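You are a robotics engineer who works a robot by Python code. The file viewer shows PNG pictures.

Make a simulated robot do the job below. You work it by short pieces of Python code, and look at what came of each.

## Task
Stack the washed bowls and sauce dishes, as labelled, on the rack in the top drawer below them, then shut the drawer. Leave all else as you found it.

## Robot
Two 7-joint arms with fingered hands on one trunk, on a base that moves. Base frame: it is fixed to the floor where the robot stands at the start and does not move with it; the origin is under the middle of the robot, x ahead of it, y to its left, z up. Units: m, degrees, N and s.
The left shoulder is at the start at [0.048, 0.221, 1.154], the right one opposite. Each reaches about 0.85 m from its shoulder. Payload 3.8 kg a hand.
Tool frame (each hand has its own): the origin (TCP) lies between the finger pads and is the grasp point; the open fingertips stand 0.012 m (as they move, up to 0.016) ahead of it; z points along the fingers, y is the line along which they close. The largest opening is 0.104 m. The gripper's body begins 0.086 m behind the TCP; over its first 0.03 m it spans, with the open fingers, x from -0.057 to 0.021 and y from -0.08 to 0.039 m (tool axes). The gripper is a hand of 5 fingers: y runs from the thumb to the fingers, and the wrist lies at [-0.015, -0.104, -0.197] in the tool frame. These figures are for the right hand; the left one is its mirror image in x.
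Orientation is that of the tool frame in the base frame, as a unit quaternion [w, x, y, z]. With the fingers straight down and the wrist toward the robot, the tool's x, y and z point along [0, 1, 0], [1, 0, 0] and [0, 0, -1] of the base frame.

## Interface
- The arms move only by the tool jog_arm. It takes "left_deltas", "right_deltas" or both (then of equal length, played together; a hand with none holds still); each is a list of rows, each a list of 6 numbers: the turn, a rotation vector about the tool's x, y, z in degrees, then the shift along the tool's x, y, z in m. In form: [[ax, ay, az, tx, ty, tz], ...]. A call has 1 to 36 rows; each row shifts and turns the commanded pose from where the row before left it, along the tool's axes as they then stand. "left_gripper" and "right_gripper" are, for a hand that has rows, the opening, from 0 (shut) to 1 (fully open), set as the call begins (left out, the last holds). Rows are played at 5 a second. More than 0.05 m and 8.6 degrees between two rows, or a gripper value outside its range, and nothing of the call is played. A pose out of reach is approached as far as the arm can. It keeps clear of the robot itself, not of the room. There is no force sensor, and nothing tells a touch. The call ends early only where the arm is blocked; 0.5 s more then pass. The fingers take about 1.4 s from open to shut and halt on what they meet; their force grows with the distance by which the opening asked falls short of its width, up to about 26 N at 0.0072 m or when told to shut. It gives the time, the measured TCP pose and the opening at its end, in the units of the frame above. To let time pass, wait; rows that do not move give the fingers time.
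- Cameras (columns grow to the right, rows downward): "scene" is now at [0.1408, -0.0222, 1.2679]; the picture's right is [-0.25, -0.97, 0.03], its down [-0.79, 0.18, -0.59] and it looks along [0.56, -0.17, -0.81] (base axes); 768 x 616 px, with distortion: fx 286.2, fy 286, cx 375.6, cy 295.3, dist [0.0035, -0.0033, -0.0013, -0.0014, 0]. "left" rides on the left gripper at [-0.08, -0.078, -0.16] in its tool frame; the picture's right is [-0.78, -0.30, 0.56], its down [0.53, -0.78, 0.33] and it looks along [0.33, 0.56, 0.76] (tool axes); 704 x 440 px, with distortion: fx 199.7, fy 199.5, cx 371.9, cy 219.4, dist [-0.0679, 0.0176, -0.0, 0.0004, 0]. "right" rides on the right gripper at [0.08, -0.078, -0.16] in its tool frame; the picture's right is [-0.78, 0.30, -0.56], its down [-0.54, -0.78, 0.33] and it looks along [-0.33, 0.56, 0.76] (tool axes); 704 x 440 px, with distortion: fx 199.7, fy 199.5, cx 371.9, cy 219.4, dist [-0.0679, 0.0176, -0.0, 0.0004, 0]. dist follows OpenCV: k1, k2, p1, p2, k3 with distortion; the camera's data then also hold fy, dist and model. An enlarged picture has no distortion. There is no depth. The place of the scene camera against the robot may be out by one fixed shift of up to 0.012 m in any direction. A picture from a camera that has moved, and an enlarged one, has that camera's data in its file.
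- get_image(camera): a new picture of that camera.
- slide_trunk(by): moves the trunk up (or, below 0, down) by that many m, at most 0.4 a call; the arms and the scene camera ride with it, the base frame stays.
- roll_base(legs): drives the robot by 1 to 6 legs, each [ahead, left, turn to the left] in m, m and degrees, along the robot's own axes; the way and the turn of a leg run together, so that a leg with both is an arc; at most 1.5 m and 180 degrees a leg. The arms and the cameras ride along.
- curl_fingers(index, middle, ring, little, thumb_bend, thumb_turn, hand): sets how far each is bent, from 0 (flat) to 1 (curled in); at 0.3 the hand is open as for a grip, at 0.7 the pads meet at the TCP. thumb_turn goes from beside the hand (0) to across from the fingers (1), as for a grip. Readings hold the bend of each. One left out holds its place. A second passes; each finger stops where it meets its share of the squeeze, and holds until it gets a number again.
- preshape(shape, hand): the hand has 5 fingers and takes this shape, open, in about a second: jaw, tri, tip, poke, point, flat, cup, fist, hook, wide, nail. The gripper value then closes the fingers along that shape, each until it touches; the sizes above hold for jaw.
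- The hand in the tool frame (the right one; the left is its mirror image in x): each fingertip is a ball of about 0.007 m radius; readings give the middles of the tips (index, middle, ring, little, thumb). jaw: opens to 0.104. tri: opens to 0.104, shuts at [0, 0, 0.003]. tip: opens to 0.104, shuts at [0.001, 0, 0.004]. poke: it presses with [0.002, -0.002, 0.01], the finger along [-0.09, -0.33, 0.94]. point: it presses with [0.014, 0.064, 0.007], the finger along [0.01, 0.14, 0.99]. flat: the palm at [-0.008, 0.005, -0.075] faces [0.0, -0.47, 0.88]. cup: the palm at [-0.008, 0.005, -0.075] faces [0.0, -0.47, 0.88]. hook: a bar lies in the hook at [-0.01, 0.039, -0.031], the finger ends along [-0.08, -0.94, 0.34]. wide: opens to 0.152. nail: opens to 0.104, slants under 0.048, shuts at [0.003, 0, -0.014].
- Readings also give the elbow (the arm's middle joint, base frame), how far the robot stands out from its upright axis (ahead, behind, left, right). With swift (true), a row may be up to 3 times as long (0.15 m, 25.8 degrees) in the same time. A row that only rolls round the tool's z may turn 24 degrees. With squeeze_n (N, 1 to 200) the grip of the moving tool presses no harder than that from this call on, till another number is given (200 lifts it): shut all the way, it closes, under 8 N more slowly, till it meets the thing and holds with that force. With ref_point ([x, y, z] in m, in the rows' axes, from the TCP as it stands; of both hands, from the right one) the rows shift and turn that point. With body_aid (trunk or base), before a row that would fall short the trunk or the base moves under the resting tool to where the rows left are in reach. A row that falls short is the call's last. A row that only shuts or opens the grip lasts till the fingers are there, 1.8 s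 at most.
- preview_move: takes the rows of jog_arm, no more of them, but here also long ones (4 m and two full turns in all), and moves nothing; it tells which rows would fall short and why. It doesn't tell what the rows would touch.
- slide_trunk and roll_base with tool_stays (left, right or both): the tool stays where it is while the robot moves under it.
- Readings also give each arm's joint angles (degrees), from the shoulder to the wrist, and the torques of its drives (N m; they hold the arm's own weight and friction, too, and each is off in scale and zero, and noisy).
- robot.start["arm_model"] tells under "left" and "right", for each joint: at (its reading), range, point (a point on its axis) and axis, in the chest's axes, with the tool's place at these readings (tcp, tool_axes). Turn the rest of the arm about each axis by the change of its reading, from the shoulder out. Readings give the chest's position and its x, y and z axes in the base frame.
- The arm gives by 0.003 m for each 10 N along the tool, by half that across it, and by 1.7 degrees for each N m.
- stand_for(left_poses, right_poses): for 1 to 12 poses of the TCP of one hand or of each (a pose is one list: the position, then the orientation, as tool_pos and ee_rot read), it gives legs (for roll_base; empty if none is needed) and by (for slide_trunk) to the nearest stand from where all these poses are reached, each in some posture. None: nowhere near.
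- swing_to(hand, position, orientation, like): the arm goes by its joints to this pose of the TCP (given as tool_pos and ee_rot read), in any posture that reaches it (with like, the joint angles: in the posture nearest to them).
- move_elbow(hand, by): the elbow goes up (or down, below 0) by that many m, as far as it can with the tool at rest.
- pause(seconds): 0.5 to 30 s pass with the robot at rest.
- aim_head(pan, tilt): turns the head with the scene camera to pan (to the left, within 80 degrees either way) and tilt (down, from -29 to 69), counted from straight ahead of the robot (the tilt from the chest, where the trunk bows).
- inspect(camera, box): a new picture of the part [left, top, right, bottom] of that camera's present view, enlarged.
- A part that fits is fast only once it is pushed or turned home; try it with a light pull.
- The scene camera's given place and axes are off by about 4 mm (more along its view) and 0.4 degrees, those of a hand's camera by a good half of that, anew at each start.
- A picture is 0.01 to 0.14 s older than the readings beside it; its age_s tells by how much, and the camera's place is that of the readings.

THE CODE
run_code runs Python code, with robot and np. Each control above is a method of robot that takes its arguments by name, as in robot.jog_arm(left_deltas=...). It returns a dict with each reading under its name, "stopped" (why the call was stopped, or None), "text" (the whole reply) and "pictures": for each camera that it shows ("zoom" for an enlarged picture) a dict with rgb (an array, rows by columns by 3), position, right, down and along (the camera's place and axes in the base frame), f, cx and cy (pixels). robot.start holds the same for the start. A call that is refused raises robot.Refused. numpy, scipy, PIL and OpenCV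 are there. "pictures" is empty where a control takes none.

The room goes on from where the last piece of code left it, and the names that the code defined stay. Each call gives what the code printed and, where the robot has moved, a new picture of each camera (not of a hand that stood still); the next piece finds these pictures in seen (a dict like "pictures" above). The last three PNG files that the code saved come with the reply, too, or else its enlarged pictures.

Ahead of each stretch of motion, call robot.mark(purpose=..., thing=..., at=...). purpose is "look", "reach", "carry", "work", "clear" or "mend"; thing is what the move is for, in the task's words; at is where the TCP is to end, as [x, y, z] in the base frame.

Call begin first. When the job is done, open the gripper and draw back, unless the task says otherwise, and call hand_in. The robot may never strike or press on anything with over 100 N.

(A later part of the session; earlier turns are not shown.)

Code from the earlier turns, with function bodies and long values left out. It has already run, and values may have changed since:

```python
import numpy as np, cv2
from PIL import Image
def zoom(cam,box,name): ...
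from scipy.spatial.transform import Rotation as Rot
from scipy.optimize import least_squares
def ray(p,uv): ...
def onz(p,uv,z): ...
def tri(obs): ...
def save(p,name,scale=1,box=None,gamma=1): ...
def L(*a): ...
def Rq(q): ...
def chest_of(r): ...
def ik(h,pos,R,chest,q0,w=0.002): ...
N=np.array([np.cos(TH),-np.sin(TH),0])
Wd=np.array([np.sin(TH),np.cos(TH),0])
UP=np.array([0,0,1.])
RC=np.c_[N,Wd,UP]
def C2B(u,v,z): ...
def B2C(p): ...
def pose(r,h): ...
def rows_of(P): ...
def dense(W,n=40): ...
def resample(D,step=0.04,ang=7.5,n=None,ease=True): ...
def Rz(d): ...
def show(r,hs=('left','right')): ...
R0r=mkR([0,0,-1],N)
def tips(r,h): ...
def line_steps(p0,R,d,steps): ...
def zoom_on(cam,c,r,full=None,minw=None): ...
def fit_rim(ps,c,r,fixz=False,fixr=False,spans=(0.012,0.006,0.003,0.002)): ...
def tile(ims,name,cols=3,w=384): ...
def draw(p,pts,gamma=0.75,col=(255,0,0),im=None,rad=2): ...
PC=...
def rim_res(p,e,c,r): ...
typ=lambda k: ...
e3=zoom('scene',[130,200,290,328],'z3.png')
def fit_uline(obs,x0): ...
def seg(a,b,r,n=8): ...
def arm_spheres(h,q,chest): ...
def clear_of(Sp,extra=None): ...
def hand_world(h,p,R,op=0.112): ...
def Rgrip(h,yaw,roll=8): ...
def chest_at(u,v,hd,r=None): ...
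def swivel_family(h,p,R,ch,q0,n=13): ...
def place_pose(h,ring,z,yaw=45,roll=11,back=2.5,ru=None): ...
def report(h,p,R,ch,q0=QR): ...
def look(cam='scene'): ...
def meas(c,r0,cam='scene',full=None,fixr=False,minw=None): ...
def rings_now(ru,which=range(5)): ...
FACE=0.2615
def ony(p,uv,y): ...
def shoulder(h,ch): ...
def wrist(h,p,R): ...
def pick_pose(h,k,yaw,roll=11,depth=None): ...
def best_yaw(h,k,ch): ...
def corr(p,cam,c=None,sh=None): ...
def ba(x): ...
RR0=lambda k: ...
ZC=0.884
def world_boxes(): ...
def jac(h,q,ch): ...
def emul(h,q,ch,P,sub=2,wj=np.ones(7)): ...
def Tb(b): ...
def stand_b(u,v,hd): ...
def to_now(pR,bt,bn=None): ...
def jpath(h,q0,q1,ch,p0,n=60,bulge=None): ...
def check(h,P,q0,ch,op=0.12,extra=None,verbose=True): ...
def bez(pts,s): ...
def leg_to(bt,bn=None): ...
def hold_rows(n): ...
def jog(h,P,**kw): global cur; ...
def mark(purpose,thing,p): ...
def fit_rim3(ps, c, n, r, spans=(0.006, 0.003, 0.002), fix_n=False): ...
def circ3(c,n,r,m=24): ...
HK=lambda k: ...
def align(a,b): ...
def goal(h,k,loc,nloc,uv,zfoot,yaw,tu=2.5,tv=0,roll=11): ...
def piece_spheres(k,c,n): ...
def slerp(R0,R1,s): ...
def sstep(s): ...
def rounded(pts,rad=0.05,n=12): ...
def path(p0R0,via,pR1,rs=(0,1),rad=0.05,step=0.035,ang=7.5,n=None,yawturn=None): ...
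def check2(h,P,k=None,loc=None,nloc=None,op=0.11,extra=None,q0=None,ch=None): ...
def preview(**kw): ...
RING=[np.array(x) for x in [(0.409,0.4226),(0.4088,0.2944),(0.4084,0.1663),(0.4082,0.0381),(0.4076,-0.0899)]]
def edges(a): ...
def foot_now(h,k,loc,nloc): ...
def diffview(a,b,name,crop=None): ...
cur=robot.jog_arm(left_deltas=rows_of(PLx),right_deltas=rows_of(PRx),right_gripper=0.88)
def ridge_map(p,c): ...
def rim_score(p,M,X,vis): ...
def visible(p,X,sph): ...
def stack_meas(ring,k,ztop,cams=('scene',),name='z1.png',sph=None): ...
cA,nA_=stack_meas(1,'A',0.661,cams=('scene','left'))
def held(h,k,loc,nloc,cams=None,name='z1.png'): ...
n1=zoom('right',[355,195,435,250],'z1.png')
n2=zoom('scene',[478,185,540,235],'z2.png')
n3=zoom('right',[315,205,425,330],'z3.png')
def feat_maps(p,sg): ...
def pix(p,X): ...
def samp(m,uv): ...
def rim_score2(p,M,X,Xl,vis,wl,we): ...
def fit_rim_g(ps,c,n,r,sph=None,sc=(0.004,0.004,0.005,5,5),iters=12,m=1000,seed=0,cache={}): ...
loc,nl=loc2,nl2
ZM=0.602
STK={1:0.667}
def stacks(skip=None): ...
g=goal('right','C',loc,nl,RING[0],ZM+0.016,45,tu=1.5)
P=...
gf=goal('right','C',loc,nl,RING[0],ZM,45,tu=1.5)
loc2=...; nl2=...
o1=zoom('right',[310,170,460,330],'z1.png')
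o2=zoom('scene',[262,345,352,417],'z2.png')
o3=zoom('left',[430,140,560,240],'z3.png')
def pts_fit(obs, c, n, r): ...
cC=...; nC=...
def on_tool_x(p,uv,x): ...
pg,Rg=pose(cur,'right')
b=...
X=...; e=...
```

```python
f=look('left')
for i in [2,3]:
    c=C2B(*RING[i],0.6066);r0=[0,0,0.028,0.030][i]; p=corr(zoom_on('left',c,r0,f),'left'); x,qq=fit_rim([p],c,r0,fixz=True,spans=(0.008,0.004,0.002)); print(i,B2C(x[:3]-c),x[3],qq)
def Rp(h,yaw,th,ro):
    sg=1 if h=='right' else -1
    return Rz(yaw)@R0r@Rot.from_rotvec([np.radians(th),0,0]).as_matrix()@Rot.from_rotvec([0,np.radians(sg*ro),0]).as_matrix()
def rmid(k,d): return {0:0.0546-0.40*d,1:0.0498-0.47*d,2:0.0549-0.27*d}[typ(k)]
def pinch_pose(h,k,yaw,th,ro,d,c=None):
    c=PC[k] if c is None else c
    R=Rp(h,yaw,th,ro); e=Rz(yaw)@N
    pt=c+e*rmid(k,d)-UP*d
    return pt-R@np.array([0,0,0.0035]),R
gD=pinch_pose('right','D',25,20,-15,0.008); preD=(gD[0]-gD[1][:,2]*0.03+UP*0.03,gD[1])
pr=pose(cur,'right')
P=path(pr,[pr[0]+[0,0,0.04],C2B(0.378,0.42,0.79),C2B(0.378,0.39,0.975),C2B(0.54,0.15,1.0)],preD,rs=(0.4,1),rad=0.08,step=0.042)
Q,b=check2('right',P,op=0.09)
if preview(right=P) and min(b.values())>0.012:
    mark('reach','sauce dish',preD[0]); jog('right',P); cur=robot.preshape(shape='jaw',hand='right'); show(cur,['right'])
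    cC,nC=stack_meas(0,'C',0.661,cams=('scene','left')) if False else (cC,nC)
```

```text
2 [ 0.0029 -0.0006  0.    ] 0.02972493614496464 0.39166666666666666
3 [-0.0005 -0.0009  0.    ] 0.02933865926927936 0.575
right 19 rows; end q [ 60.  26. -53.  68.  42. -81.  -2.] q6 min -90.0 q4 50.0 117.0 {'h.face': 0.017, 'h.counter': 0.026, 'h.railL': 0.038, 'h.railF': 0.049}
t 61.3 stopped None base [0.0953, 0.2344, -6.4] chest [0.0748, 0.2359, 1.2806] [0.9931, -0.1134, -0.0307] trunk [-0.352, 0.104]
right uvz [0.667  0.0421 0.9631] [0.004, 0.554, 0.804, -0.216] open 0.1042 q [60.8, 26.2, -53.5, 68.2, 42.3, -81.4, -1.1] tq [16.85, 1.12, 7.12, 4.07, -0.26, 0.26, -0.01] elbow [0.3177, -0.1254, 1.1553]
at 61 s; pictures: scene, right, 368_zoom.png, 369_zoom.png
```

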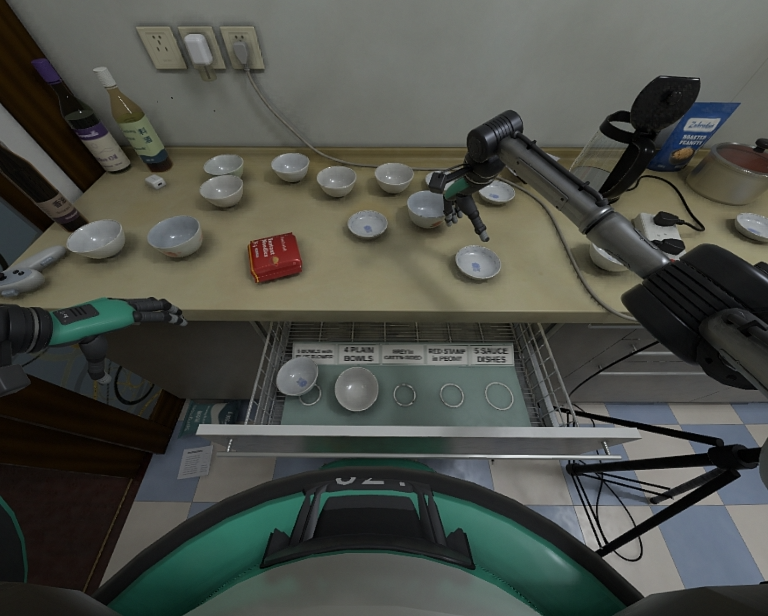

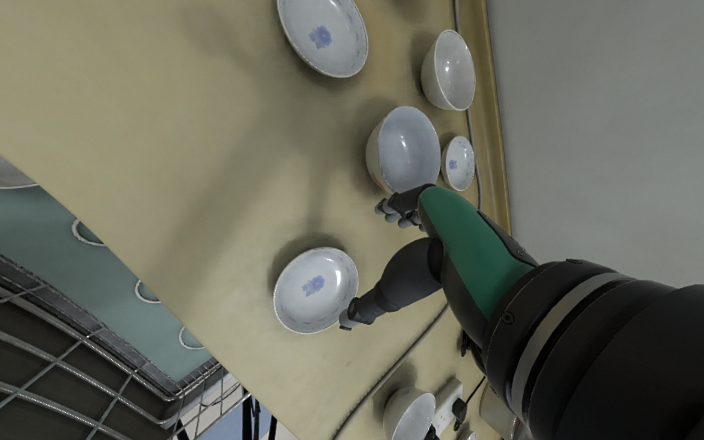

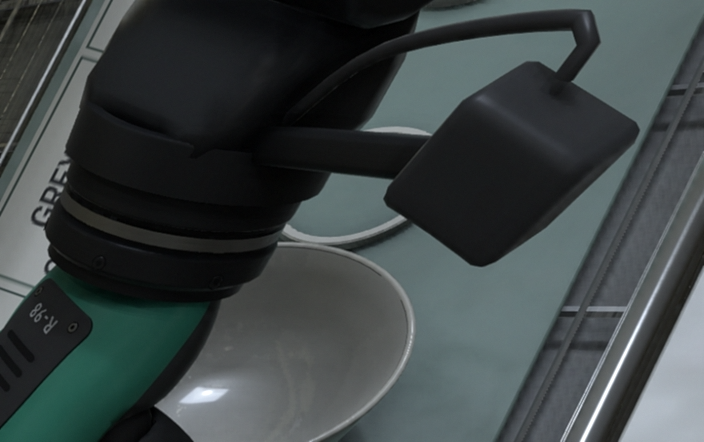

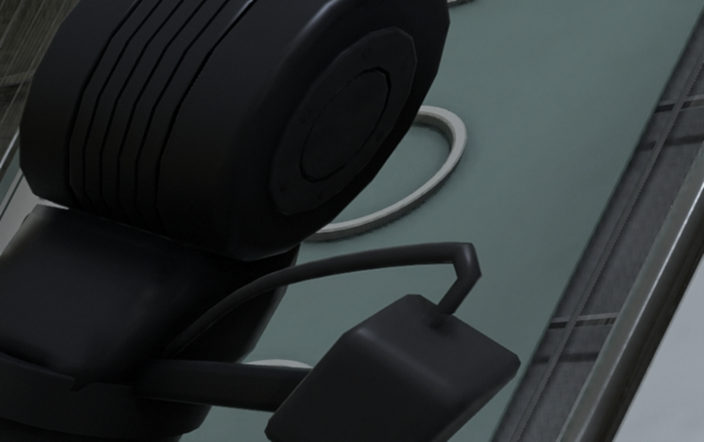

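```python
def rim_meas(k,c,n=UP,cams=('scene',),sph=None,name='z1.png',seeds=1,sc=(0.004,0.004,0.005,5,5)):
    ps=[corr(zoom_on(cam,c,RR0(k)*1.1),cam) for cam in cams]
    c2,n2,q=max([fit_rim_g(ps,c,n,RR0(k),sph,sc=sc,seed=s) for s in range(seeds)],key=lambda o:o[2])
    tile([draw(p,circ3(c2,n2,RR0(k)),rad=1) for p in ps],name,cols=len(ps),w=600)
    print(k,'rim',B2C(c2).round(4),'foot',B2C(c2-n2*HK(k)).round(4),'tilt',np.degrees(B2C(n2)[:2]).round(1),'q',round(q,2))
    return c2,n2
cC,nC=rim_meas('C',cC,nC,cams=('scene','left'),sc=(0.002,0.002,0.003,3,3))
cA,nA_=rim_meas('A',cA,nA_,cams=('scene','left'),name='z2.png',sc=(0.002,0.002,0.003,3,3))
f=look();fl=look('left')
for i in [2,3,4]:
    c=C2B(*RING[i],0.6066);r0=[0,0,0.028,0.030,0.0353][i]
    for cam,ff in [('scene',f),('left',fl)]:
        p=corr(zoom_on(cam,c,r0,ff),cam); x,qq=fit_rim([p],c,r0,fixz=True,spans=(0.008,0.004,0.002)); print(i,cam,B2C(x[:3]-c),round(x[3],4),qq)
x,q,p=meas(PC['B'],RR0('B'),'right'); print('B',B2C(x[:3]-PC['B']),q)
def grip_out(h,c,n,yaw,roll,depth=0.009):
    sg=1 if h=='right' else -1
    R=align(UP,n)@Rgrip(h,yaw,roll); return c-n*depth+R[:,0]*0.006*sg,R
for yaw in [-20,-30,-40]:
  for roll in [4,8]:
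    g=grip_out('left',cC,nC,yaw,roll); print(yaw,roll,clear_of(hand_world('left',*g,0.125),stacks()),round(np.linalg.norm(wrist('left',*g)-shoulder('left',chest_of(cur))),3))
```

```text
C rim [0.4424 0.4495 0.6605] foot [0.4347 0.442  0.6053] tilt [7.8 7.6] q 1.63
A rim [0.4084 0.2909 0.6596] foot [0.4118 0.2968 0.6038] tilt [-3.5 -6. ] q 1.92
2 scene [ 0.0001 -0.001   0.    ] 0.0279 0.5666666666666667
2 left [-0.0003 -0.0018  0.    ] 0.0276 0.8333333333333334
3 scene [ 0.     -0.0011  0.    ] 0.0301 0.7916666666666666
3 left [-0.0009 -0.0019  0.    ] 0.0299 0.875
4 scene [ 0.0001 -0.0009  0.    ] 0.0355 0.85
4 left [-0.0012  0.0009  0.    ] 0.0354 0.9333333333333333
B [0.0001 0.0015 0.    ] 0.7666666666666667
-20 4 {'face': 0.058, 'bar': 0.098, 'counter': 0.066, 'railR': 0.591, 'railL': -0.005, 'railF': 0.068, 's2': 0.086} 0.525
-20 8 {'face': 0.063, 'bar': 0.104, 'counter': 0.065, 'railR': 0.591, 'railL': -0.012, 'railF': 0.068, 's2': 0.086} 0.533
-30 4 {'face': 0.052, 'bar': 0.092, 'counter': 0.06, 'railR': 0.581, 'railL': -0.006, 'railF': 0.072, 's2': 0.074} 0.536
-30 8 {'face': 0.059, 'bar': 0.099, 'counter': 0.057, 'railR': 0.581, 'railL': -0.013, 'railF': 0.072, 's2': 0.074} 0.545
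-40 4 {'face': 0.049, 'bar': 0.089, 'counter': 0.052, 'railR': 0.572, 'railL': -0.006, 'railF': 0.078, 's2': 0.062} 0.549
-40 8 {'face': 0.057, 'bar': 0.097, 'counter': 0.047, 'railR': 0.572, 'railL': -0.013, 'railF': 0.078, 's2': 0.062} 0.559
at 61 s; pictures: z1.png, z2.png
```

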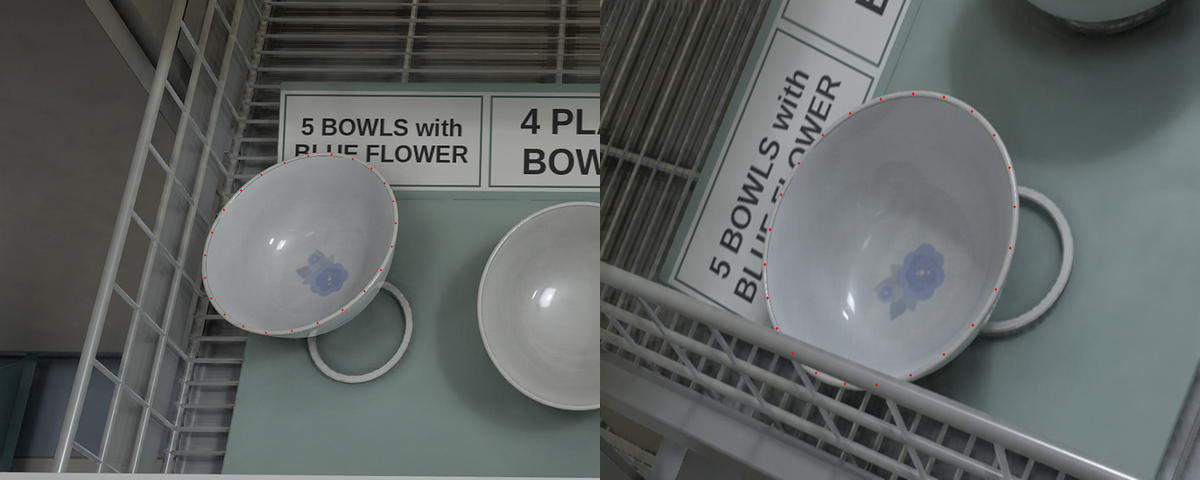

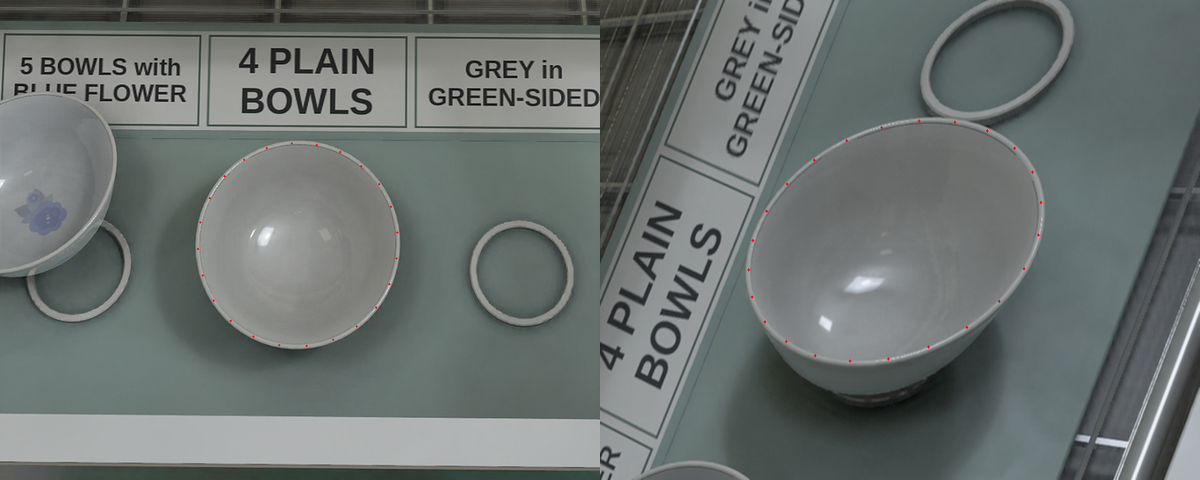

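```python
RING=[r-[0,0.001] for r in RING]
ch=chest_of(cur)
for yaw in [20,10,0,-10,-20]:
  for roll in [-2,2,5]:
    g=grip_out('left',cC,nC,yaw,roll); c=clear_of(hand_world('left',*g,0.125),stacks())
    q,e1,e2=ik('left',*g,ch,[5,20,-36,79,51,-44,-34]); ca=clear_of(arm_spheres('left',q,ch))
    print(yaw,roll,c['face'],c['railL'],c['counter'],'arm',ca['face'],q.round())
for yaw in [-20,-30,-40,-50]:
    g=grip_out('left',C2B(*RING[0],0.658)+0.002*N,UP+0.035*N,yaw,3); c=clear_of(hand_world('left',*g,0.122),stacks())
    q,e1,e2=ik('left',*g,ch,[5,20,-36,79,51,-44,-34]); ca=clear_of(arm_spheres('left',q,ch)); print('final',yaw,c['face'],c['railL'],c['s2'],'arm',ca['face'],q.round())
```

```text
20 -2 0.061 -0.002 0.053 arm 0.026 [ -8.  -1.  -3.  83. -12. -48.  29.]
20 2 0.056 -0.005 0.056 arm 0.024 [ -9.  -2.   1.  83.  -7. -45.  24.]
20 5 0.052 -0.008 0.058 arm 0.022 [ -9.  -3.   3.  84.  -3. -44.  21.]
10 -2 0.056 0.006 0.07 arm 0.024 [ -9.   2.  -3.  83.  -2. -45.  16.]
10 2 0.053 0.0 0.072 arm 0.022 [ -9.   3.  -1.  83.   5. -43.  13.]
10 5 0.051 -0.004 0.074 arm 0.02 [ -9.   4.  -1.  83.  10. -43.  11.]
0 -2 0.054 0.009 0.071 arm 0.022 [ -9.   8.  -6.  83.  10. -42.   5.]
0 2 0.054 0.002 0.072 arm 0.021 [ -8.  10.  -6.  82.  18. -41.   3.]
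0 5 0.053 -0.003 0.073 arm 0.02 [ -8.  12.  -7.  81.  23. -41.   2.]
-10 -2 0.055 0.009 0.07 arm 0.023 [ -7.  15. -11.  82.  24. -40.  -5.]
-10 2 0.057 0.001 0.07 arm 0.022 [ -6.  18. -13.  80.  32. -39.  -6.]
-10 5 0.058 -0.004 0.07 arm 0.022 [ -6.  20. -14.  79.  38. -38.  -8.]
-20 -2 0.051 0.007 0.069 arm 0.026 [ -4.  23. -18.  80.  38. -37. -15.]
-20 2 0.056 -0.001 0.067 arm 0.027 [ -3.  25. -20.  78.  47. -37. -18.]
-20 5 0.059 -0.007 0.066 arm 0.027 [ -2.  26. -20.  76.  53. -37. -21.]
final -20 0.008 0.033 0.047 arm 0.002 [-14.  14. -12.  86.  25. -34. -16.]
final -30 0.001 0.03 0.035 arm 0.009 [-10.  23. -21.  84.  37. -33. -23.]
final -40 -0.002 0.028 0.024 arm 0.017 [ -4.  30. -28.  82.  51. -33. -35.]
final -50 -0.002 0.024 0.012 arm 0.025 [ -1.  31. -30.  79.  62. -37. -50.]
at 61 s; pictures: none, as the robot has not moved
```

```python
p1=zoom('scene',[235,315,335,435],'z1.png'); save(p1,'z1.png',gamma=0.6)
print('left top rail',fit_uline(L((corr(o3,'left'),np.array((10,475))/1.8,np.array((880,745))/1.8),(corr(o2,'scene'),np.array((45,5))/1.3,np.array((0,190))/1.3),(corr(e3,'scene'),(413,95),(147,500))),[0.52,0.74]))
print('front rail',B2C(onz(corr(o3,'left'),np.array([(915,735),(1260,15)])/1.8,0.742)))
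print('face top',B2C(onz(corr(o3,'left'),np.array([(930,790),(1262,205),(1130,790),(1262,500)])/1.8,0.837)))
fs=corr(look(),'scene');print('face top scene',B2C(onz(fs,[(200,424),(196,434),(636,428),(640,438)],0.837)))
```

```text
left top rail (array([0.5208, 0.7332]), array([-0.0004, -0.0001,  0.0003,  0.0008,  0.0003, -0.0011]))
front rail [[0.292  0.5196 0.742 ]
 [0.2924 0.3655 0.742 ]]
face top [[0.2838 0.5545 0.837 ]
 [0.2792 0.4647 0.837 ]
 [0.2663 0.5466 0.837 ]
 [0.2667 0.5055 0.837 ]]
face top scene [[ 0.283   0.5584  0.837 ]
 [ 0.2664  0.5593  0.837 ]
 [ 0.28   -0.2264  0.837 ]
 [ 0.2635 -0.2249  0.837 ]]
at 61 s; pictures: z1.png
```

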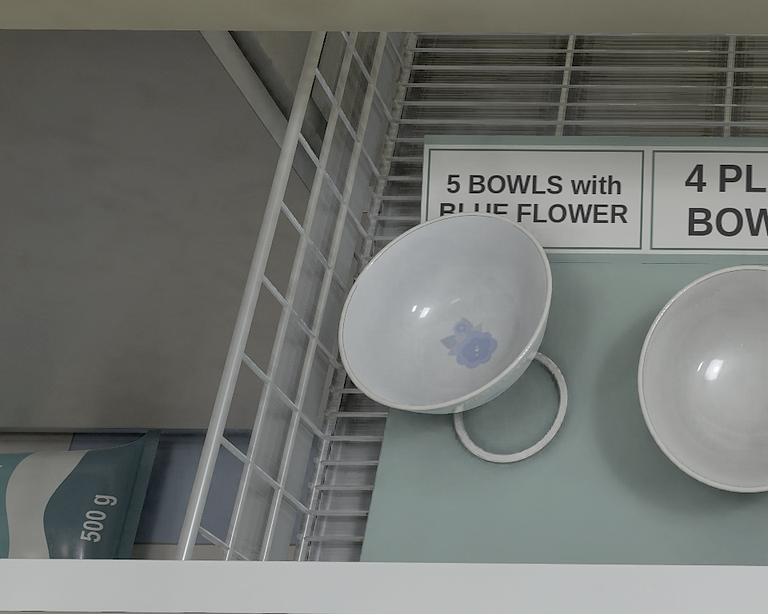

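```python
def world_boxes():
    return {'face':([FACE,-0.226,0.575],[0.281,0.556,0.837]),'bar':([FACE-0.026,-0.2,0.792],[FACE-0.018,0.53,0.808]),
      'counter':([0.496,-3,0.84],[1.12,1.05,ZC]),'railR':([FACE,-0.194,0.59],[0.75,-0.186,0.738]),'railL':([FACE,0.517,0.59],[0.75,0.525,0.738]),
      'railF':([FACE,-0.19,0.59],[0.296,0.525,0.738])}
def hand_spheres(h,op=0.112):
    t=op/2+0.0075; Sx=[]
    tz=np.interp(t,[0.007,0.03,0.049,0.06,0.069,0.083],[0.004,0.008,0.005,0.002,-0.003,-0.014])
    for x,dz,ex in [(0.006,0,0),(-0.011,0.001,0.008),(-0.028,-0.003,0.005),(-0.043,-0.018,0.0)]:
        pip=np.array([x,np.interp(t,[0.007,0.049,0.06,0.083],[0.027,0.0445,0.050,0.060])+ex,np.interp(t,[0.007,0.049,0.083],[-0.024,-0.032,-0.042])+dz*0.6])
        dip=np.array([x,np.interp(t,[0.007,0.049,0.06,0.083],[0.018,0.048,0.056,0.073])+ex*0.4,tz+np.interp(t,[0.007,0.049],[-0.011,-0.0145])+dz])
        Sx+=[seg([x,0.025,-0.072],pip,0.0095,4),seg(pip,dip,0.0085,3),seg(dip,[x,t,tz+dz],0.0075,3)]
    ip=np.array([0,-np.interp(t,[0.007,0.049,0.06,0.083],[0.021,0.049,0.057,0.072]),tz-np.interp(t,[0.007,0.049],[0.016,0.021])])
    mp=np.array([0,-np.interp(t,[0.007,0.049,0.083],[0.033,0.048,0.06]),-0.047])
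    Sx+=[seg([0,-0.038,-0.09],mp,0.016,4),seg(mp,ip,0.011,4),seg(ip,[0,-t,tz-0.001],0.008,3)]
    for x in(-0.04,-0.018,0.004): Sx.append(seg([x,0.022,-0.09],[x,-0.04,-0.12],0.017,5))
    Sx.append(seg([-0.015,-0.104,-0.197],[-0.015,-0.057,-0.134],0.031,5))
    Sx.append(np.array([[0.083,-0.083,-0.167,0.024]])); Sx.append(seg([0.083,-0.083,-0.17],[0.01,-0.09,-0.18],0.01,4))
    Sx=np.concatenate(Sx)
    if h=='left': Sx[:,0]*=-1
    return Sx
for yaw in [-25,-35,-45]:
  for roll in [2,5,8]:
    g=grip_out('left',cC,nC,yaw,roll); c=clear_of(hand_world('left',*g,0.125),stacks())
    out=[]
    for tu,tv in [(2,0),(5,2)]:
        nn=UP+np.radians(tu)*N+np.radians(tv)*Wd; nn/=np.linalg.norm(nn)
        g2=grip_out('left',C2B(*RING[0],0.602)+nn*0.056,nn,yaw,roll); c2=clear_of(hand_world('left',*g2,0.122),stacks()); q,e1,e2=ik('left',*g2,ch,[5,20,-36,79,51,-44,-34])
        out.append((c2['face'],c2['railL'],c2['s2'],clear_of(arm_spheres('left',q,ch))['face']))
    print(yaw,roll,c['railL'],out)
```

```text
-25 2 0.003 [(0.001, 0.036, 0.041, 0.004), (0.013, 0.031, 0.045, 0.012)]
-25 5 -0.003 [(0.005, 0.031, 0.042, 0.006), (0.017, 0.025, 0.045, 0.012)]
-25 8 -0.008 [(0.009, 0.025, 0.043, 0.008), (0.021, 0.019, 0.046, 0.013)]
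-35 2 0.002 [(-0.004, 0.034, 0.03, 0.012), (0.008, 0.028, 0.033, 0.018)]
-35 5 -0.003 [(0.001, 0.029, 0.03, 0.013), (0.013, 0.023, 0.033, 0.02)]
-35 8 -0.007 [(0.007, 0.023, 0.031, 0.015), (0.019, 0.017, 0.034, 0.021)]
-45 2 0.002 [(-0.006, 0.033, 0.019, 0.019), (0.006, 0.027, 0.022, 0.025)]
-45 5 -0.003 [(0.001, 0.028, 0.019, 0.022), (0.013, 0.022, 0.022, 0.026)]
-45 8 -0.007 [(0.007, 0.023, 0.019, 0.023), (0.019, 0.017, 0.022, 0.027)]
at 61 s; pictures: none, as the robot has not moved
```

```python
g=grip_out('left',cC,nC,-35,-1,depth=0.008)
P=path(pose(cur,'left'),[C2B(0.385,0.43,0.93),C2B(0.385,0.43,0.775),C2B(0.432,0.436,0.705),g[0]+nC*0.012],g,rs=(0,0.5),rad=0.05,step=0.03)
Q,b=check2('left',P,op=0.124,extra=stacks())
if preview(left=P) and min(b.values())>0.005:
    mark('mend','blue-flower bowl',g[0]); jog('left',P[:-2]); jog('left',resample(dense([pose(cur,'left'),g]),step=0.01)); show(cur,['left']); print(B2C(g[0]))
    T=tips(cur,'left')-cC; print(T@nC,np.linalg.norm(T-np.outer(T@nC,nC),axis=1))
    p0,R0=pose(cur,'left'); loc=R0.T@(cC-p0); nl=R0.T@nC
    jog('left',hold_rows(1),g=0.55,squeeze_n=10); T=tips(cur,'left')-cC; print(cur['left_opening'],T@nC,np.linalg.norm(T-np.outer(T@nC,nC),axis=1))
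    loc,nl=held('left','C',loc,nl); print(foot_now('left','C',loc,nl))
```

```text
left 18 rows; end q [ -0.  27. -21.  74.  60. -39. -42.] q6 min -67.0 q4 74.0 133.0 {'h.face': 0.04, 'h.counter': 0.02, 'h.railL': 0.008, 'h.railF': 0.048, 'a.face': 0.032}
t 66.7 stopped None base [0.0953, 0.2344, -6.4] chest [0.0736, 0.2368, 1.2816] [0.9931, -0.1134, -0.0305] trunk [-0.352, 0.104]
left uvz [0.4373 0.4445 0.6538] [0.017, 0.909, 0.408, -0.084] open 0.1231 q [-0.1, 26.8, -21.4, 74.3, 60.1, -39.1, -41.1] tq [7.57, 3.44, 3.22, 4.89, 0.57, 0.44, -0.05] elbow [0.1711, 0.5714, 1.014]
[0.4379 0.4435 0.6537]
[-0.0046 -0.0067 -0.0022  0.018  -0.0043] [0.0676 0.0677 0.0718 0.0741 0.0702]
0.1055 [-0.0091 -0.0112 -0.0071  0.0117 -0.0085] [0.0631 0.0562 0.0578 0.0641 0.0639]
held C shift [ 0.0001 -0.0005  0.0018] tilt [7.8 8.3] q 1.3319 loc [ 0.0051  0.0013 -0.0095] [ 0.032 -0.012 -0.999]
(array([0.4341, 0.4408, 0.6077]), array([7.7581, 8.3417]))
at 68 s; pictures: scene, left, z1.png
```

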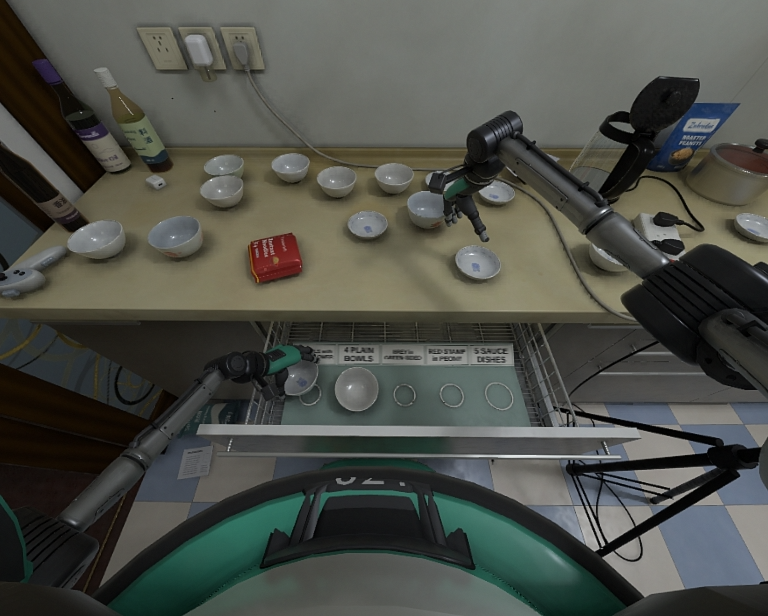

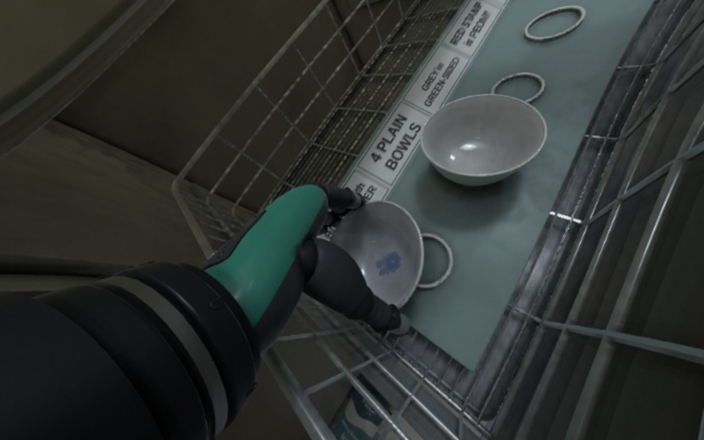

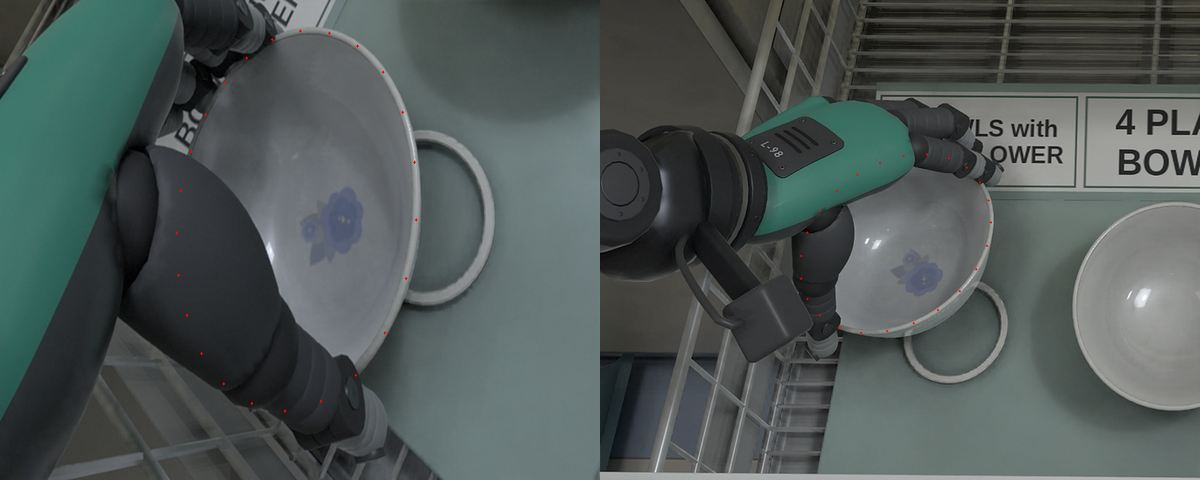

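```python
for tu,tv,yaw in [(5,1,-35),(7,2,-35),(7,3,-40),(6,3,-50),(5,4,-60)]:
    g=goal('left','C',loc,nl,RING[0],ZM+0.002,yaw,tu=tu,tv=tv,roll=0); q,e1,e2=ik('left',*g,ch,cur['left_joint angles'])
    print(tu,tv,yaw,clear_of(hand_world('left',*g,0.122),stacks()),clear_of(arm_spheres('left',q,ch))['face'])
g=goal('left','C',loc,nl,RING[0],ZM+0.011,-38,tu=7,tv=2.5,roll=0)
pc=pose(cur,'left')
P=path(pc,[pc[0]+[0,0,0.008]],g,rad=0.006,step=0.008,ang=2)
Q,b=check2('left',P,'C',loc,nl,op=0.104,extra=stacks())
mark('mend','blue-flower bowl',g[0]); jog('left',P); show(cur,['left']); print(foot_now('left','C',loc,nl))
loc2,nl2=held('left','C',loc,nl); print(foot_now('left','C',loc2,nl2),RING[0])
```

```text
5 1 -35 {'face': 0.002, 'bar': 0.042, 'counter': 0.089, 'railR': 0.553, 'railL': 0.038, 'railF': 0.05, 's2': 0.033} 0.017
7 2 -35 {'face': 0.01, 'bar': 0.051, 'counter': 0.087, 'railR': 0.554, 'railL': 0.036, 'railF': 0.052, 's2': 0.035} 0.021
7 3 -40 {'face': 0.008, 'bar': 0.049, 'counter': 0.086, 'railR': 0.551, 'railL': 0.032, 'railF': 0.055, 's2': 0.03} 0.024
6 3 -50 {'face': 0.003, 'bar': 0.043, 'counter': 0.082, 'railR': 0.544, 'railL': 0.03, 'railF': 0.062, 's2': 0.019} 0.027
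5 4 -60 {'face': 0.001, 'bar': 0.04, 'counter': 0.076, 'railR': 0.54, 'railL': 0.023, 'railF': 0.062, 's2': 0.01} 0.029
left 7 rows; end q [ -5.  27. -23.  84.  45. -40. -31.] q6 min -40.0 q4 74.0 84.0 {'h.face': 0.009, 'h.railL': 0.008, 'h.s2': 0.033, 'a.face': 0.029}
  piece {'railL': 0.012, 's2': 0.019}
t 69.5 stopped None base [0.0953, 0.2344, -6.4] chest [0.074, 0.2352, 1.2824] [0.9931, -0.1134, -0.0305] trunk [-0.352, 0.104]
left uvz [0.4097 0.4211 0.6585] [-0.02, 0.921, 0.385, -0.052] open 0.1049 q [-5.2, 26.6, -23.4, 83.7, 44.8, -39.5, -30.9] tq [6.37, 2.3, 3.09, 5.73, 0.35, 0.65, 0.05] elbow [0.1474, 0.5728, 1.0141]
(array([0.4082, 0.4218, 0.6117]), array([6.8778, 2.7698]))
held C shift [ 0.0012 -0.0006 -0.0005] tilt [6.8 1.3] q 1.45 loc [ 0.0054  0.0027 -0.0092] [ 0.01   0.002 -1.   ]
(array([0.4095, 0.4226, 0.6112]), array([6.7651, 1.3079])) [0.409  0.4216]
at 70 s; pictures: scene, left, z1.png
```

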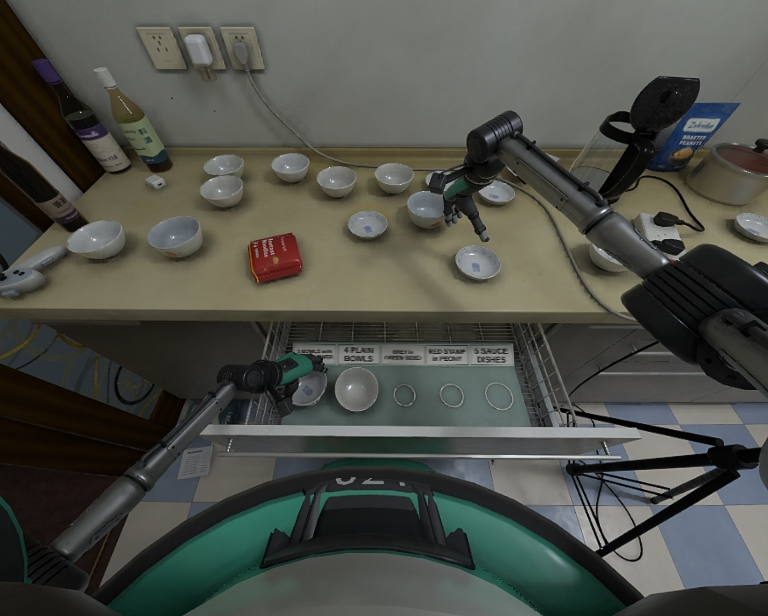

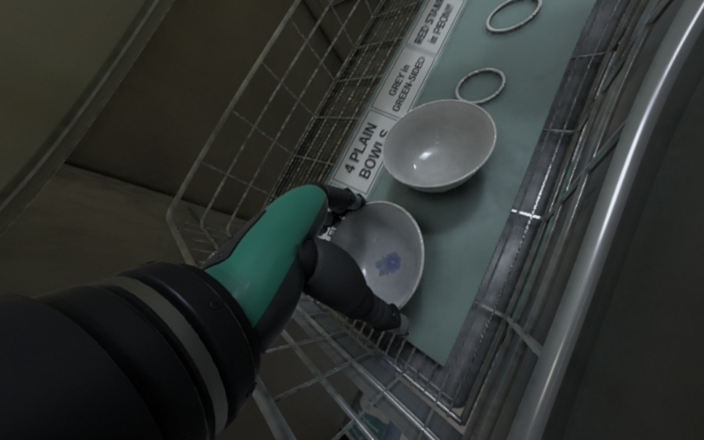

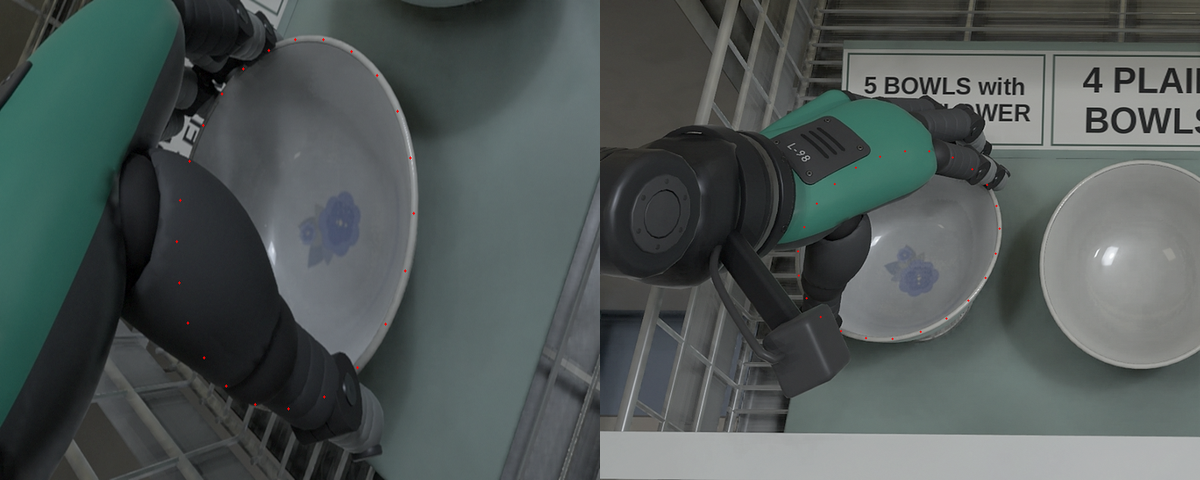

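```python
pc=pose(cur,'left'); P=line_steps(pc[0],pc[1],-UP-0.08*Wd,[0.004,0.002,0.001])
mark('mend','blue-flower bowl',P[-1][0]); jog('left',P); print(foot_now('left','C',loc2,nl2),cur['left_joint torques'])
jog('left',hold_rows(1),g=0.81)
STK[0]=0.66
nn=UP+0.03*N
gA=grip_out('left',cA,nn/np.linalg.norm(nn),-45,7,depth=0.009)
pc=pose(cur,'left')
P=path(pc,[pc[0]+[0,0,0.042],gA[0]+[0,0,0.05]],gA,rad=0.02,step=0.022,rs=(0.1,0.7))
Q,b=check2('left',P,op=0.124)
print(clear_of(hand_world('left',*gA,0.124),stacks(1)))
if preview(left=P) and min(b.values())>0.005:
    mark('mend','plain bowl',gA[0]); jog('left',P); show(cur,['left']); print(B2C(gA[0]))
    T=tips(cur,'left')-cA; print(T@nA_,np.linalg.norm(T-np.outer(T@nA_,nA_),axis=1))
    sph=np.r_[hand_world('left',*pose(cur,'left'),0.124),arm_spheres('left',cur['left_joint angles'],chest_of(cur))]
    cC2,nC2=rim_meas('C',C2B(*RING[0],0.658),cams=('scene','left'),sph=sph)
```

```text
(array([0.4109, 0.4203, 0.6056]), array([6.8082, 1.4636])) [6.31, 2.47, 2.85, 5.41, 0.21, 0.54, 0.05]
left 11 rows; end q [ -0.  15. -32.  77.  39. -38. -30.] q6 min -45.0 q4 77.0 92.0 {'h.face': 0.002, 'h.bar': 0.043, 'h.railL': 0.034, 'a.face': 0.017}
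{'face': 0.002, 'bar': 0.043, 'counter': 0.089, 'railR': 0.412, 'railL': 0.136, 'railF': 0.051, 's1': 0.036}
at 72 s; pictures: scene, left
```

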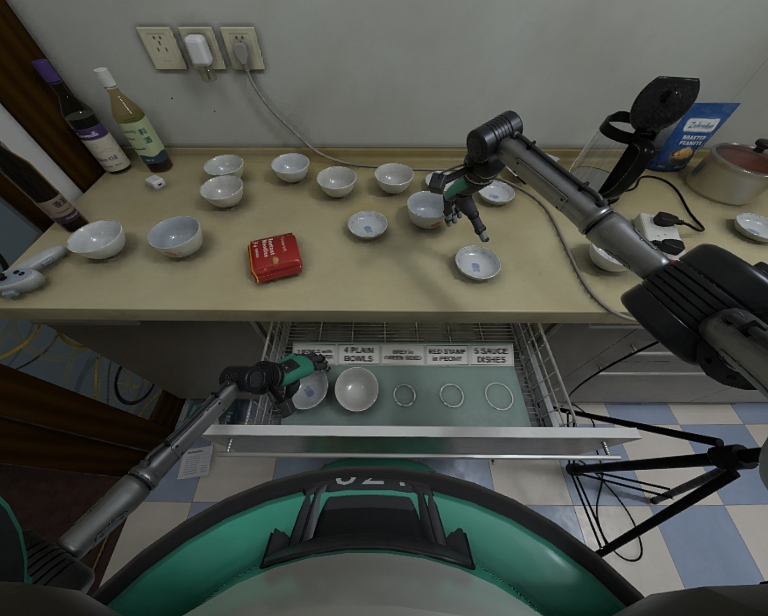

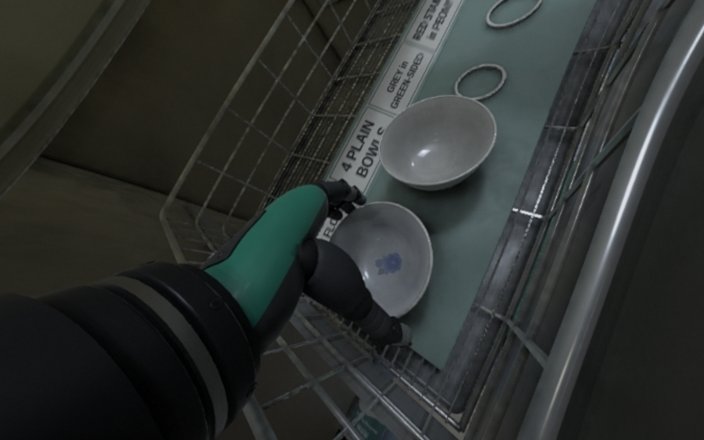

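```python
def self_sph(h,op=None): return np.r_[hand_world(h,*pose(cur,h),cur[h+'_opening'] if op is None else op),arm_spheres(h,cur[h+'_joint angles'],chest_of(cur))]
cC2,nC2=rim_meas('C',C2B(*RING[0],0.658),cams=('scene','left'),sph=self_sph('left'),seeds=2)
for yaw,roll in [(-45,12),(-55,11),(-65,9),(-75,7),(-85,5)]:
    gA=grip_out('left',cA,nn/np.linalg.norm(nn),yaw,roll,depth=0.009); q,e1,e2=ik('left',*gA,ch,cur['left_joint angles'])
    print(yaw,roll,clear_of(hand_world('left',*gA,0.124),stacks(1)),clear_of(arm_spheres('left',q,ch))['face'])
```

```text
C rim [0.4112 0.4215 0.6621] foot [0.4109 0.4232 0.6059] tilt [ 0.2 -1.7] q 1.86
-45 12 {'face': 0.013, 'bar': 0.055, 'counter': 0.082, 'railR': 0.412, 'railL': 0.125, 'railF': 0.052, 's1': 0.034} 0.019
-55 11 {'face': 0.016, 'bar': 0.057, 'counter': 0.069, 'railR': 0.406, 'railL': 0.123, 'railF': 0.06, 's1': 0.024} 0.027
-65 9 {'face': 0.017, 'bar': 0.059, 'counter': 0.058, 'railR': 0.402, 'railL': 0.125, 'railF': 0.07, 's1': 0.014} 0.034
-75 7 {'face': 0.021, 'bar': 0.062, 'counter': 0.046, 'railR': 0.399, 'railL': 0.127, 'railF': 0.073, 's1': 0.005} 0.041
-85 5 {'face': 0.027, 'bar': 0.067, 'counter': 0.034, 'railR': 0.399, 'railL': 0.13, 'railF': 0.072, 's1': -0.001} 0.047
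at 72 s; pictures: z1.png
```

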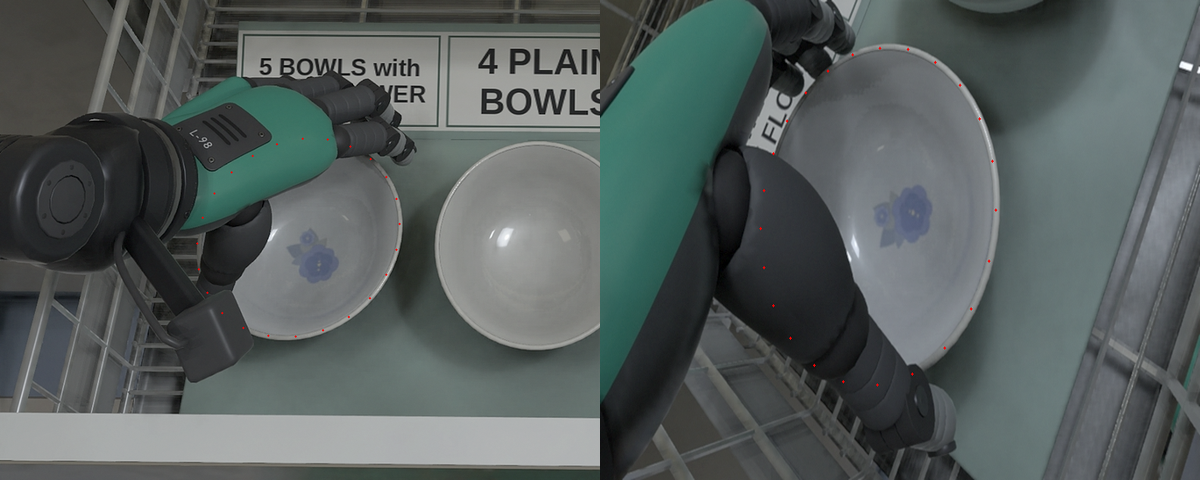

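```python
gA=grip_out('left',cA,nn/np.linalg.norm(nn),-60,10,depth=0.009)
pc=pose(cur,'left')
P=path(pc,[pc[0]+[0,0,0.042],gA[0]+[0,0,0.05]],gA,rad=0.02,step=0.022,rs=(0.1,0.7))
Q,b=check2('left',P,op=0.124)
if preview(left=P) and min(b.values())>0.005:
    mark('mend','plain bowl',gA[0]); jog('left',P); show(cur,['left']); print(B2C(gA[0]))
    T=tips(cur,'left')-cA; print(T@nA_,np.linalg.norm(T-np.outer(T@nA_,nA_),axis=1))
    p0,R0=pose(cur,'left'); loc=R0.T@(cA-p0); nl=R0.T@nA_
    jog('left',hold_rows(1),g=0.55,squeeze_n=8); T=tips(cur,'left')-cA; print(cur['left_opening'],T@nA_,np.linalg.norm(T-np.outer(T@nA_,nA_),axis=1))
    loc,nl=held('left','A',loc,nl); print(foot_now('left','A',loc,nl),RING[1])
```

```text
left 11 rows; end q [  8.  16. -35.  70.  57. -46. -51.] q6 min -52.0 q4 70.0 91.0 {'h.face': 0.01, 'h.counter': 0.045, 'h.railL': 0.034, 'a.face': 0.025}
t 74.3 stopped None base [0.0953, 0.2344, -6.4] chest [0.074, 0.2351, 1.2824] [0.9931, -0.1134, -0.0305] trunk [-0.352, 0.104]
left uvz [0.4019 0.2862 0.6504] [0.012, 0.974, 0.2, -0.101] open 0.1236 q [7.9, 16.5, -36.2, 70.0, 57.3, -45.9, -50.5] tq [7.71, -0.85, 2.64, 5.81, 0.63, 0.29, -0.02] elbow [0.2022, 0.5095, 0.9997]
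[0.403  0.2879 0.6518]
[ 0.0004 -0.0073 -0.0094  0.0065 -0.0075] [0.0706 0.07   0.0733 0.0776 0.0678]
0.105 [-0.005  -0.0125 -0.0144 -0.0029 -0.0123] [0.0661 0.0603 0.0593 0.0667 0.0602]
held A shift [ 0.0024 -0.0018 -0.0018] tilt [-0.1 -1.9] q 1.786 loc [ 0.0074  0.0017 -0.0092] [-0.22   0.012 -0.975]
(array([0.4114, 0.2918, 0.6017]), array([-0.133 , -1.8608])) [0.4088 0.2934]
at 76 s; pictures: scene, left, z1.png
```

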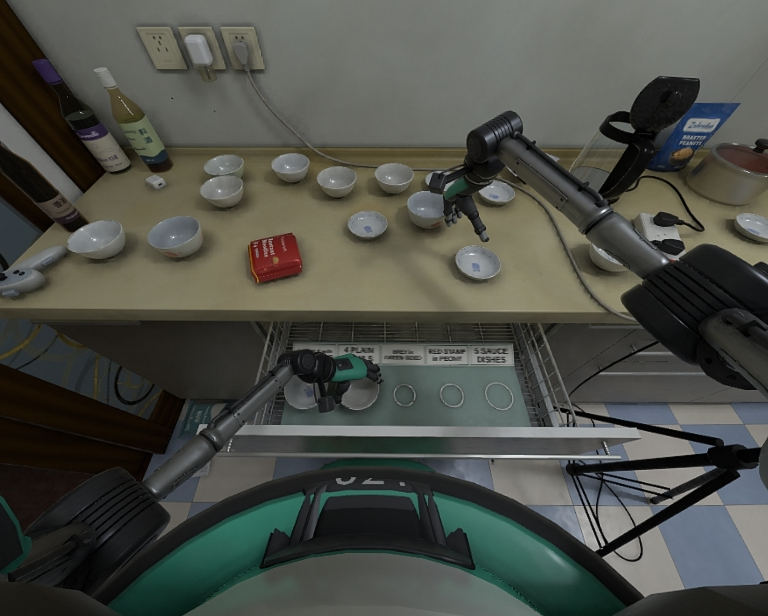

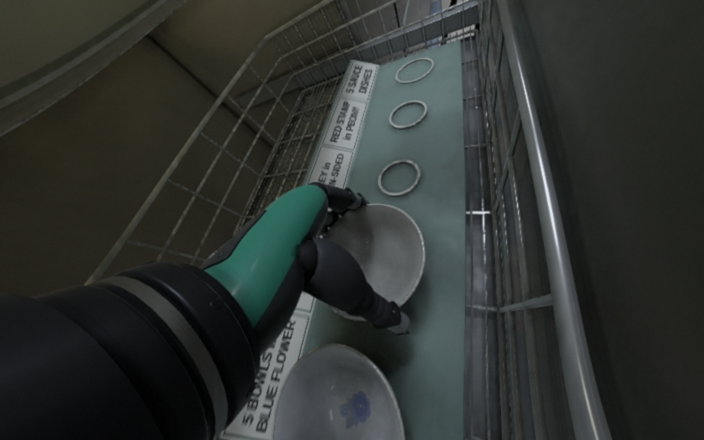

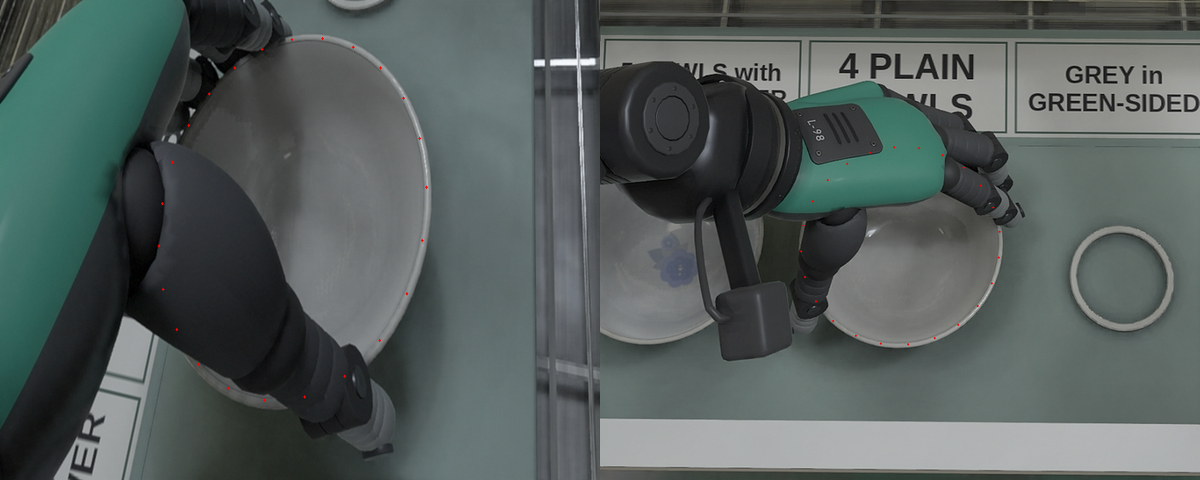

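```python
pc=pose(cur,'left'); P=line_steps(pc[0],pc[1],-0.0015*N+0.001*Wd,[1])
mark('mend','plain bowl',P[-1][0]); jog('left',P)
pl=pose(cur,'left'); park=(C2B(0.385,0.64,0.935),Rgrip('left',-35,0))
PLx=path(pl,[pl[0]+[0,0,0.05],C2B(0.376,0.293,0.785),C2B(0.378,0.30,0.925)],park,rs=(0.5,1),rad=0.06,step=0.042)
Q,b=check2('left',PLx,op=0.124)
assert preview(left=PLx) and min(b.values())>0.008
mark('clear','plain bowl',park[0])
jog('left',hold_rows(1),g=0.81)
cur=robot.jog_arm(left_deltas=rows_of(PLx),right_deltas=hold_rows(len(PLx)-1),right_gripper=0.022/0.104); show(cur); print(cur['right_fingertips'])
cC,nC=rim_meas('C',C2B(*RING[0],0.658),cams=('scene','left'))
cA,nA_=rim_meas('A',C2B(*RING[1],0.658),cams=('scene','left'),name='z2.png')
q1_=zoom('scene',[415,150,515,290],'z3.png'); Image.fromarray(draw(corr(q1_,'scene'),tips(cur,'right'),gamma=0.6)).save('z3.png')
```

```text
left 16 rows; end q [-36.  44.  36. 119.  77. -68. -40.] q6 min -76.0 q4 71.0 129.0 {'h.face': 0.015, 'h.counter': 0.032, 'a.face': 0.033}
t 81.1 stopped None base [0.0953, 0.2344, -6.4] chest [0.0749, 0.2358, 1.2825] [0.9931, -0.1133, -0.03] trunk [-0.352, 0.104]
left uvz [0.3833 0.6411 0.937 ] [0.0, 0.912, 0.409, 0.002] open 0.1235 q [-35.1, 42.0, 36.1, 119.6, 75.9, -69.4, -40.6] tq [2.95, 8.07, 6.21, 4.16, 0.51, 0.44, 0.06] elbow [0.0594, 0.6708, 1.1007]
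right uvz [0.6671 0.0421 0.9631] [0.004, 0.554, 0.804, -0.216] open 0.0222 q [60.7, 26.1, -53.6, 68.0, 42.2, -81.2, -1.1] tq [16.94, 0.97, 7.06, 3.93, -0.27, 0.21, -0.01] elbow [0.3193, -0.1201, 1.1586]
[[0.0061, 0.0182, 0.0042], [-0.0109, 0.0185, 0.004], [-0.0268, 0.0196, -0.0009], [-0.0423, 0.0211, -0.0124], [0.0002, -0.0191, 0.0031]]
C rim [0.4111 0.4211 0.6604] foot [0.4101 0.4213 0.6042] tilt [ 1.  -0.2] q 1.55
A rim [0.4085 0.2937 0.6603] foot [0.4068 0.2938 0.6041] tilt [ 1.8 -0.1] q 1.48
at 81 s; pictures: scene, right, left, z1.png, z2.png, z3.png
```

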